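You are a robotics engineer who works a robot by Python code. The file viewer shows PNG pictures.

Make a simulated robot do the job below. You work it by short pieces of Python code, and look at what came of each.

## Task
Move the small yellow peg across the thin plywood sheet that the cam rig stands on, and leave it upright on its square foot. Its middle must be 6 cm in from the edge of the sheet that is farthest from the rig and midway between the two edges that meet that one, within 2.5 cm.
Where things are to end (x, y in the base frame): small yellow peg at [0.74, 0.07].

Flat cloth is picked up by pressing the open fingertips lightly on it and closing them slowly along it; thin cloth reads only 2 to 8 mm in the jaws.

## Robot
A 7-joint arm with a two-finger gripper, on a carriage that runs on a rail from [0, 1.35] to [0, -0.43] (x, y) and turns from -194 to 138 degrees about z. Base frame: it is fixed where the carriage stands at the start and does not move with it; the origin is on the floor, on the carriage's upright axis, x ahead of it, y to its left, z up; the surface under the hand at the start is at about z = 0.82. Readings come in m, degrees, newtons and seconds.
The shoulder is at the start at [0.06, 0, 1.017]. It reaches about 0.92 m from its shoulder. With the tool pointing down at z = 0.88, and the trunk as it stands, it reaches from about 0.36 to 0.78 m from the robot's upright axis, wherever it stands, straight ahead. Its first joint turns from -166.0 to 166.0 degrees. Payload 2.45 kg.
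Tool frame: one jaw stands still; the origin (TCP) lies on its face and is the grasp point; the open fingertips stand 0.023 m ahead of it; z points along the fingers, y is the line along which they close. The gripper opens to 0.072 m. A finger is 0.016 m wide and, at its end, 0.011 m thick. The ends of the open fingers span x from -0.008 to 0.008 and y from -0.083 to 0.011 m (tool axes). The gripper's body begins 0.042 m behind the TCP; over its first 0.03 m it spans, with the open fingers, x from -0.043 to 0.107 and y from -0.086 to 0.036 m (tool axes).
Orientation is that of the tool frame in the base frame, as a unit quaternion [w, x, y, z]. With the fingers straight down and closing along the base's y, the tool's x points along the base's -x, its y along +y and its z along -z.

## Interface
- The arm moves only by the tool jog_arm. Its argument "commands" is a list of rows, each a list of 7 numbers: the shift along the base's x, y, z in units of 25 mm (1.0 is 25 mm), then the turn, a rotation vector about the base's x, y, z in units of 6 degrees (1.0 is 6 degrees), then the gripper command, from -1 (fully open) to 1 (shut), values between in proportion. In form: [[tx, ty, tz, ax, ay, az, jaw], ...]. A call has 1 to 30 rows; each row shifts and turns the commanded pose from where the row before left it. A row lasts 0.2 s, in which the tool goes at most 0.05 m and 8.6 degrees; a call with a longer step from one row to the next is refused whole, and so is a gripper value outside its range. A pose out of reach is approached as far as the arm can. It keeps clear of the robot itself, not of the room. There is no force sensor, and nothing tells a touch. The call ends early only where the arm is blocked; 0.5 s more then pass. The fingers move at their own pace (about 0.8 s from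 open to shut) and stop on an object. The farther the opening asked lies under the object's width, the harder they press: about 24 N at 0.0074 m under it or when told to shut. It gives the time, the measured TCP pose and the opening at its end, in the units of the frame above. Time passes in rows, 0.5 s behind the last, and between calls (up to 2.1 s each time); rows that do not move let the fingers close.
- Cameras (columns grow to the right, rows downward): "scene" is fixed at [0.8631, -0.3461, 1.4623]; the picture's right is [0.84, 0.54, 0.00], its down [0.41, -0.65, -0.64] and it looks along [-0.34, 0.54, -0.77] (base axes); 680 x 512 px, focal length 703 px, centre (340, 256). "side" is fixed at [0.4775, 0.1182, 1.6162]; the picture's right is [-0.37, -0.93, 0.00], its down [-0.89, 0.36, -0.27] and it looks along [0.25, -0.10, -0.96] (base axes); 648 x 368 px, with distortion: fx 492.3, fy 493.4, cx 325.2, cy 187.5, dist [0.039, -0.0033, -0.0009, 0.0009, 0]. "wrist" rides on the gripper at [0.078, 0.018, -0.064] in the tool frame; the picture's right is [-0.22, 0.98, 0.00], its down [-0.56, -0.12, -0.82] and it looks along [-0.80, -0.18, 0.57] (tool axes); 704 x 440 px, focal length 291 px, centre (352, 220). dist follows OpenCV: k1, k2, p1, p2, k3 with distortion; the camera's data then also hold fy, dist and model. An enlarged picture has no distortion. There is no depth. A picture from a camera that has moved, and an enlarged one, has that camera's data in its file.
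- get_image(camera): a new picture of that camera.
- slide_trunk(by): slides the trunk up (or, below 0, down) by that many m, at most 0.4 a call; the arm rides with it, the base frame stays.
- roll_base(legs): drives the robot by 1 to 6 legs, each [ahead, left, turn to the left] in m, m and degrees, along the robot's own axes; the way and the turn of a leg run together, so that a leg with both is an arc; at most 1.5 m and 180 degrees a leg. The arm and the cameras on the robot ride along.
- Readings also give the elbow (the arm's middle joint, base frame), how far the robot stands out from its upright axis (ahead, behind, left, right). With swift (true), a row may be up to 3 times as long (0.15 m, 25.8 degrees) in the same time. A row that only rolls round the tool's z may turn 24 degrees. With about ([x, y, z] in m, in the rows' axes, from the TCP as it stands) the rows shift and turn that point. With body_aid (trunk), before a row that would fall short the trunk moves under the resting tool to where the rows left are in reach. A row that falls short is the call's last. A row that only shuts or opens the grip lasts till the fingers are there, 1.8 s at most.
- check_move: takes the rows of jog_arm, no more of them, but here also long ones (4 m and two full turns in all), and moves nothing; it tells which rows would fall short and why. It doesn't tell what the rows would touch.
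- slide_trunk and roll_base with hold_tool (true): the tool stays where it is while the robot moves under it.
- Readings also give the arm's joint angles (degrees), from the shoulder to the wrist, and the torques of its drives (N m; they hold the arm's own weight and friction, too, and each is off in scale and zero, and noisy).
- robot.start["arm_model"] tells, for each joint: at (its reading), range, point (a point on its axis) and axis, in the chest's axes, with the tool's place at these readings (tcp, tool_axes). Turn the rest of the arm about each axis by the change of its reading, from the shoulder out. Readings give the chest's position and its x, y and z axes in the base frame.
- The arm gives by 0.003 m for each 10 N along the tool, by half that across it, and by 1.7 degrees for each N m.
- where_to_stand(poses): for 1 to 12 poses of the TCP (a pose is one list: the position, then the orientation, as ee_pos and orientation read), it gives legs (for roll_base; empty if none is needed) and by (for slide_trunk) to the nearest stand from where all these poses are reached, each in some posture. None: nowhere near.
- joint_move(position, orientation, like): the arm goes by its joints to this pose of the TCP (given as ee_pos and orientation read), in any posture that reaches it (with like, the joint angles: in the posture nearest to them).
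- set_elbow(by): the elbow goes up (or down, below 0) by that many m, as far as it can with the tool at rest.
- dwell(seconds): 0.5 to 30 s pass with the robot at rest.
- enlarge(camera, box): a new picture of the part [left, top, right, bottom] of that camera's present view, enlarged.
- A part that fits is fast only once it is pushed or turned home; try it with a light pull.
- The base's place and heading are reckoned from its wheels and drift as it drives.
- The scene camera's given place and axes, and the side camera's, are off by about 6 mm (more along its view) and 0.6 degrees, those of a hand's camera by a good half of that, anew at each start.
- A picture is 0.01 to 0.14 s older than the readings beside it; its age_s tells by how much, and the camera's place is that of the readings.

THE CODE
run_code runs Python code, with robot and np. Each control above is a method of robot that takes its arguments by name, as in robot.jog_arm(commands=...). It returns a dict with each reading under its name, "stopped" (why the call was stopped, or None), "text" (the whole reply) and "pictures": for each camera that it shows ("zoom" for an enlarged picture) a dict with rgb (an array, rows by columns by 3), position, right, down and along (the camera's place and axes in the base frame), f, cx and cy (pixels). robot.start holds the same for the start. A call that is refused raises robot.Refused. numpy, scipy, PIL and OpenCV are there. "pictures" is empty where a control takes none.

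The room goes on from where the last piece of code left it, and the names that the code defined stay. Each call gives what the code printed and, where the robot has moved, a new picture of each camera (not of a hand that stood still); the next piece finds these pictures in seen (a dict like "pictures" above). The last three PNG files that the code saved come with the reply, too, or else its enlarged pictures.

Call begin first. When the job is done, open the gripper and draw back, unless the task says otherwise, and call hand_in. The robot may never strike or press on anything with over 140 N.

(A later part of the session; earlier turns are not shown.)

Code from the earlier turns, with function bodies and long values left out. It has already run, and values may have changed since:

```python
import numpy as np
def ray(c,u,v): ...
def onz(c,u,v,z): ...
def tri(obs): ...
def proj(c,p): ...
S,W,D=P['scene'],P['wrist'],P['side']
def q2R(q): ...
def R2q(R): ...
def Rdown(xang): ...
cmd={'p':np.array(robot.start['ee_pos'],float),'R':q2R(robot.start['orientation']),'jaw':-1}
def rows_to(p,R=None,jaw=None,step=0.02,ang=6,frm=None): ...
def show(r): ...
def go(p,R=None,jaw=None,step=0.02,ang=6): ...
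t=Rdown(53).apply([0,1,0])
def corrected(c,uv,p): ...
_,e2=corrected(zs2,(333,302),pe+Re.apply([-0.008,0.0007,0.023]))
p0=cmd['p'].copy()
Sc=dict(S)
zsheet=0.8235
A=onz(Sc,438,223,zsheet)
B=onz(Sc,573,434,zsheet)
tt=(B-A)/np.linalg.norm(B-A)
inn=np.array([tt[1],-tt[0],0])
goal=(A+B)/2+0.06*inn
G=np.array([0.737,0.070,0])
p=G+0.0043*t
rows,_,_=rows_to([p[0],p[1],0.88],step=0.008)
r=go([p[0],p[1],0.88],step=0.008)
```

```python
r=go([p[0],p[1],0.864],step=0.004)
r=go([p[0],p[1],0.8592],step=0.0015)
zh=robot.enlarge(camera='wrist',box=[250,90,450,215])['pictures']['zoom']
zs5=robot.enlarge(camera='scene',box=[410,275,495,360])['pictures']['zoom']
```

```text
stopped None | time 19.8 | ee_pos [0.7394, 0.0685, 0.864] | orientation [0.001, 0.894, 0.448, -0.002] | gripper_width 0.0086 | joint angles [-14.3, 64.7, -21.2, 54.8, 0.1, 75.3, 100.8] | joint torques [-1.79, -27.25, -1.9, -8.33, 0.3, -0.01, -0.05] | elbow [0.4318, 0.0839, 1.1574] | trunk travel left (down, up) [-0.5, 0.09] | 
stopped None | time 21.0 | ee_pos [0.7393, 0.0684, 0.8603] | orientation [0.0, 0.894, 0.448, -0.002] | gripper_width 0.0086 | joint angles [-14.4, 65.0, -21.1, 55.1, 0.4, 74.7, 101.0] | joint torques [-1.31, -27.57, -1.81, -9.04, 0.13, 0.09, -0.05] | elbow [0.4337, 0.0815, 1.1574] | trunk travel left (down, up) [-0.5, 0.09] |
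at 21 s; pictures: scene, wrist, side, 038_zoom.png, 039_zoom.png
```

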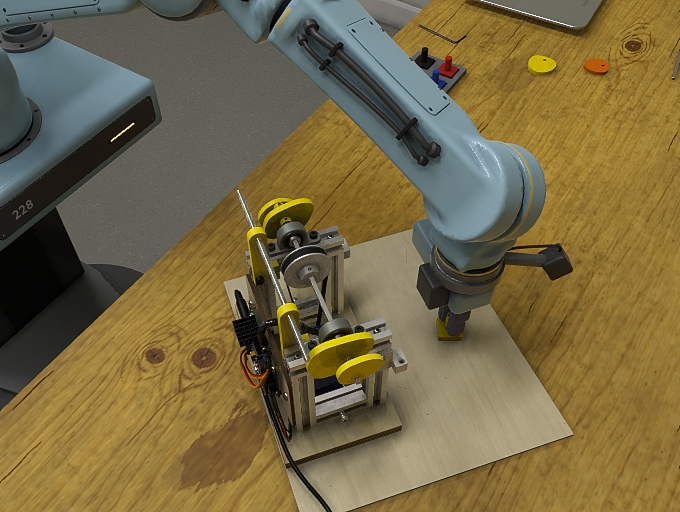

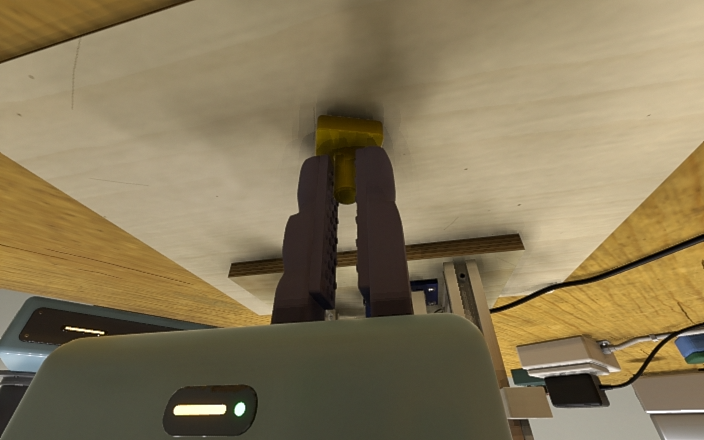

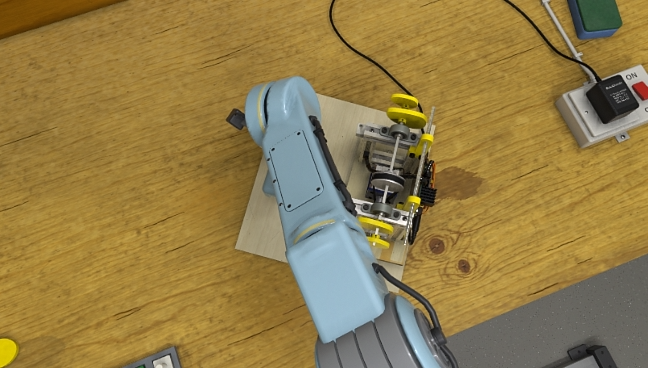

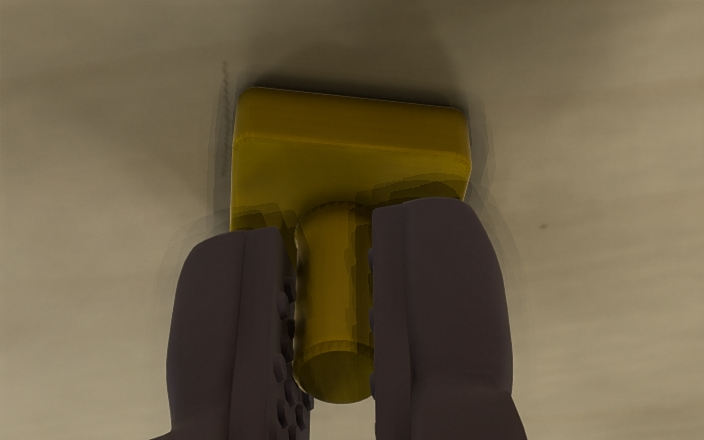

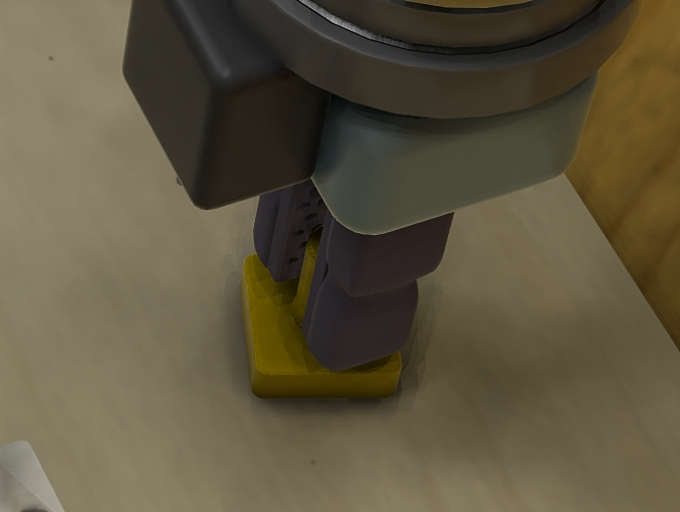

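```python
r=robot.jog_arm(commands=[[0,0,0,0,0,0,j] for j in (0.85,0.75,0.65,0.5,0.3,0.1,0.0,0.0)]);cmd['jaw']=0.0;show(r)
r=go(cmd['p']+0.006*t,step=0.002)
zi=robot.enlarge(camera='wrist',box=[250,90,450,215])['pictures']['zoom']
r=go(cmd['p']+[0,0,0.06],step=0.008)
```

```text
stopped None | time 23.1 | ee_pos [0.7411, 0.0677, 0.8591] | orientation [0.0, 0.894, 0.448, -0.002] | gripper_width 0.0355 | joint angles [-14.3, 65.1, -21.1, 54.9, 0.4, 74.7, 101.0] | joint torques [-1.47, -27.08, -2.22, -8.76, 0.26, 0.06, 0.02] | elbow [0.4367, 0.08, 1.156] | trunk travel left (down, up) [-0.5, 0.09] | 
stopped None | time 24.2 | ee_pos [0.7449, 0.0641, 0.8592] | orientation [0.0, 0.894, 0.448, -0.002] | gripper_width 0.0355 | joint angles [-13.7, 66.0, -21.2, 52.7, -0.1, 76.2, 100.5] | joint torques [-1.63, -28.11, -1.92, -8.25, 0.27, -0.06, -0.02] | elbow [0.4366, 0.0769, 1.1503] | trunk travel left (down, up) [-0.5, 0.09] | 
stopped None | time 26.1 | ee_pos [0.7444, 0.0644, 0.9196] | orientation [0.001, 0.894, 0.448, -0.002] | gripper_width 0.0355 | joint angles [-13.9, 62.0, -22.4, 50.8, -3.4, 83.7, 98.4] | joint torques [-1.4, -26.93, -2.06, -8.8, 0.14, 0.1, -0.05] | elbow [0.4269, 0.0756, 1.1753] | trunk travel left (down, up) [-0.5, 0.09] |
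at 26 s; pictures: scene, wrist, side, 043_zoom.png
```

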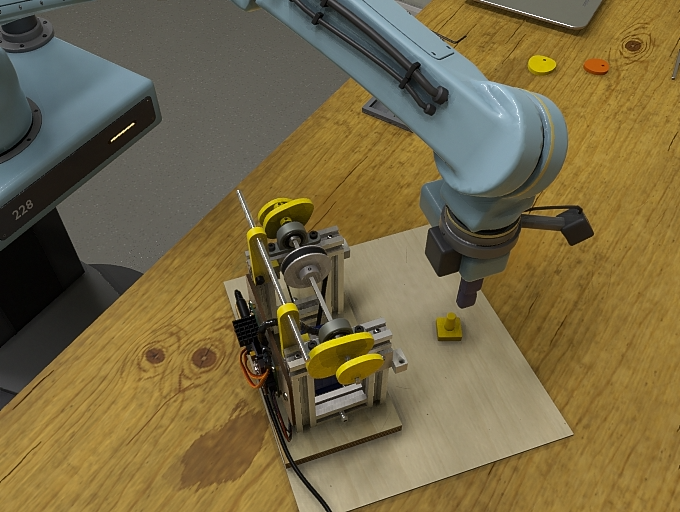

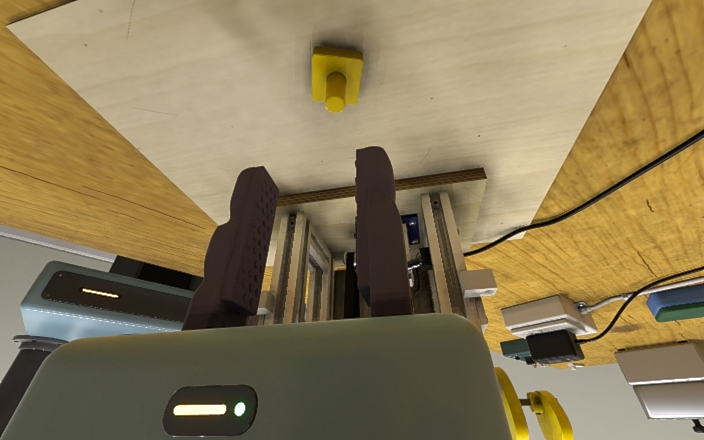

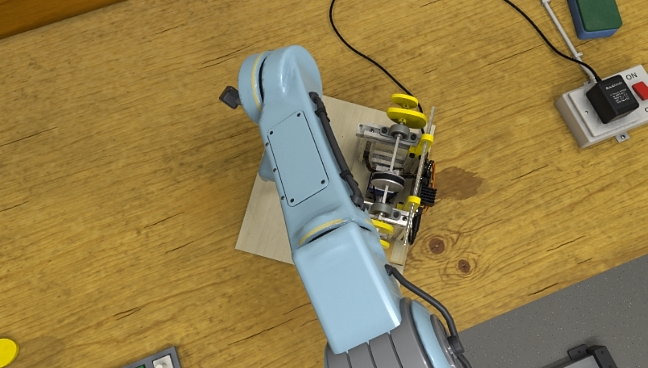

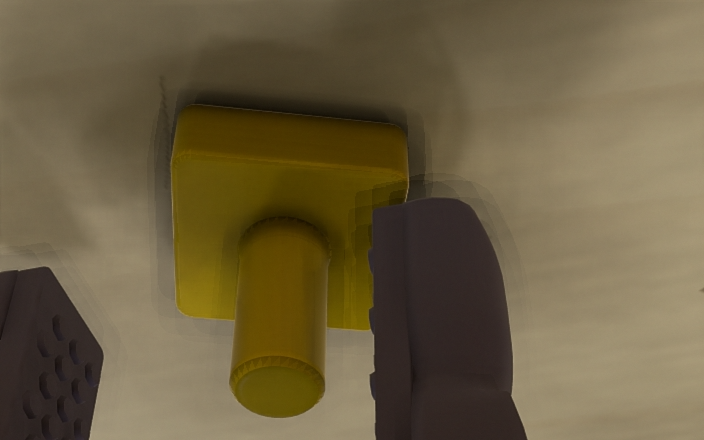

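```python
r=go([0.72,0.11,1.03],jaw=-1)
r=go([0.50,0.30,1.10])
zk=robot.enlarge(camera='scene',box=[410,290,490,370])['pictures']['zoom']
zl=robot.enlarge(camera='side',box=[220,70,420,300])['pictures']['zoom']
```

```text
stopped None | time 27.9 | ee_pos [0.7209, 0.1113, 1.0306] | orientation [0.001, 0.894, 0.448, -0.002] | gripper_width 0.0715 | joint angles [-18.7, 53.8, -24.5, 48.6, -9.9, 97.1, 97.6] | joint torques [-1.64, -26.45, -1.88, -9.55, 0.09, 0.14, -0.05] | elbow [0.3946, 0.0968, 1.2267] | trunk travel left (down, up) [-0.5, 0.09] | 
stopped None | time 31.4 | ee_pos [0.4993, 0.3024, 1.1005] | orientation [0.001, 0.894, 0.448, -0.002] | gripper_width 0.0715 | joint angles [-51.7, 28.7, -26.2, 84.1, -11.2, 83.6, 126.7] | joint torques [-1.03, -18.51, -1.45, -9.52, 0.47, 0.11, -0.09] | elbow [0.214, 0.1662, 1.357] | trunk travel left (down, up) [-0.5, 0.09] |
at 31 s; pictures: scene, wrist, side, 048_zoom.png, 049_zoom.png
```

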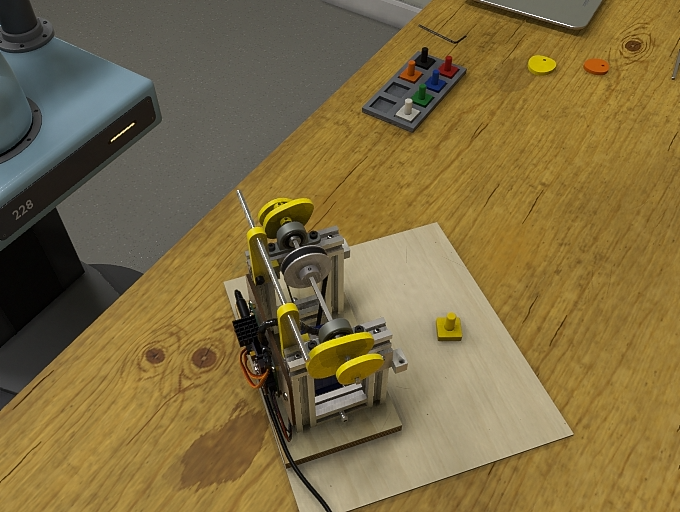

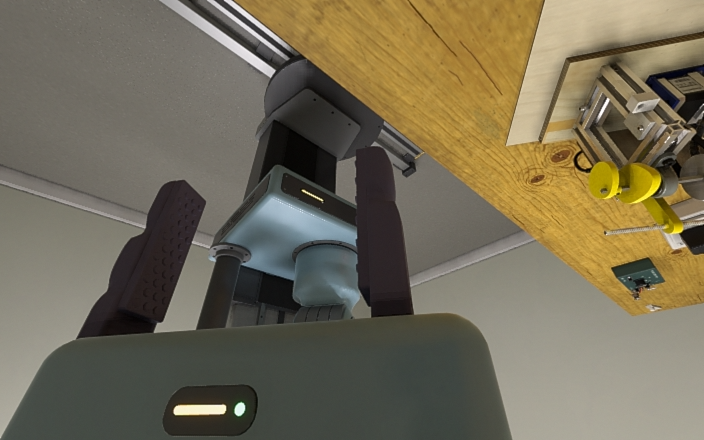

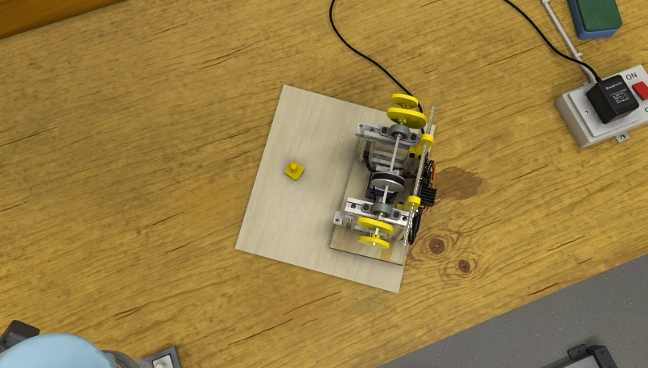

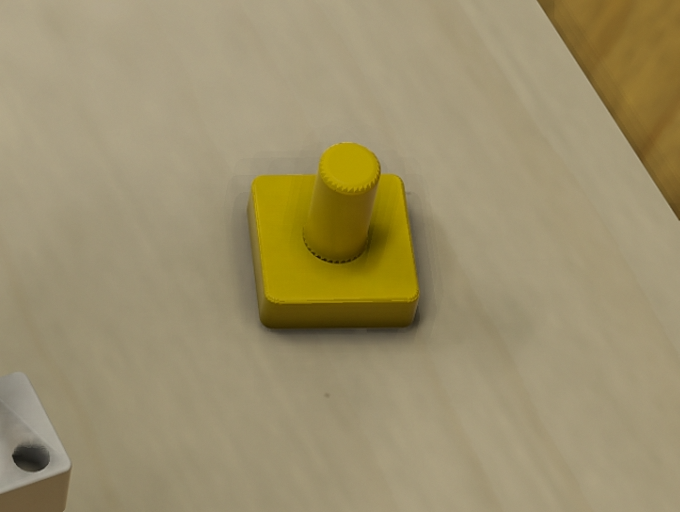

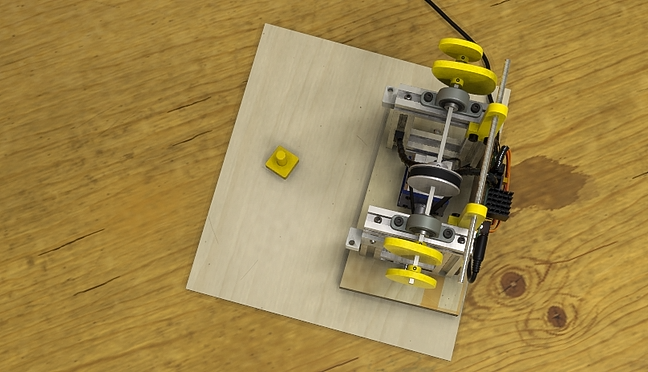

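```python
def rep(name,pk,A,B):
    tt=(B-A)/np.linalg.norm(B-A); inn=np.array([tt[1],-tt[0],0])
    print(name,pk,'in from edge',round((pk-A)@inn,4),'off middle',round((pk-(A+B)/2)@tt,4))
zkc=dict(zk);zkc['position']=zk['position']+e2
rep('scene',onz(zkc,336,237,0.831),A,B)
rep('side',onz(zl,282,162,0.834),onz(zl,186,288,0.826),onz(zl,265,23,0.826))
```

```text
scene [0.7334 0.0717 0.831 ] in from edge 0.0591 off middle -0.002
side [0.7301 0.0724 0.834 ] in from edge 0.06 off middle -0.0023
at 31 s; pictures: none, as the robot has not moved
```

Request:
hand_in()

```text
Handed in.
```

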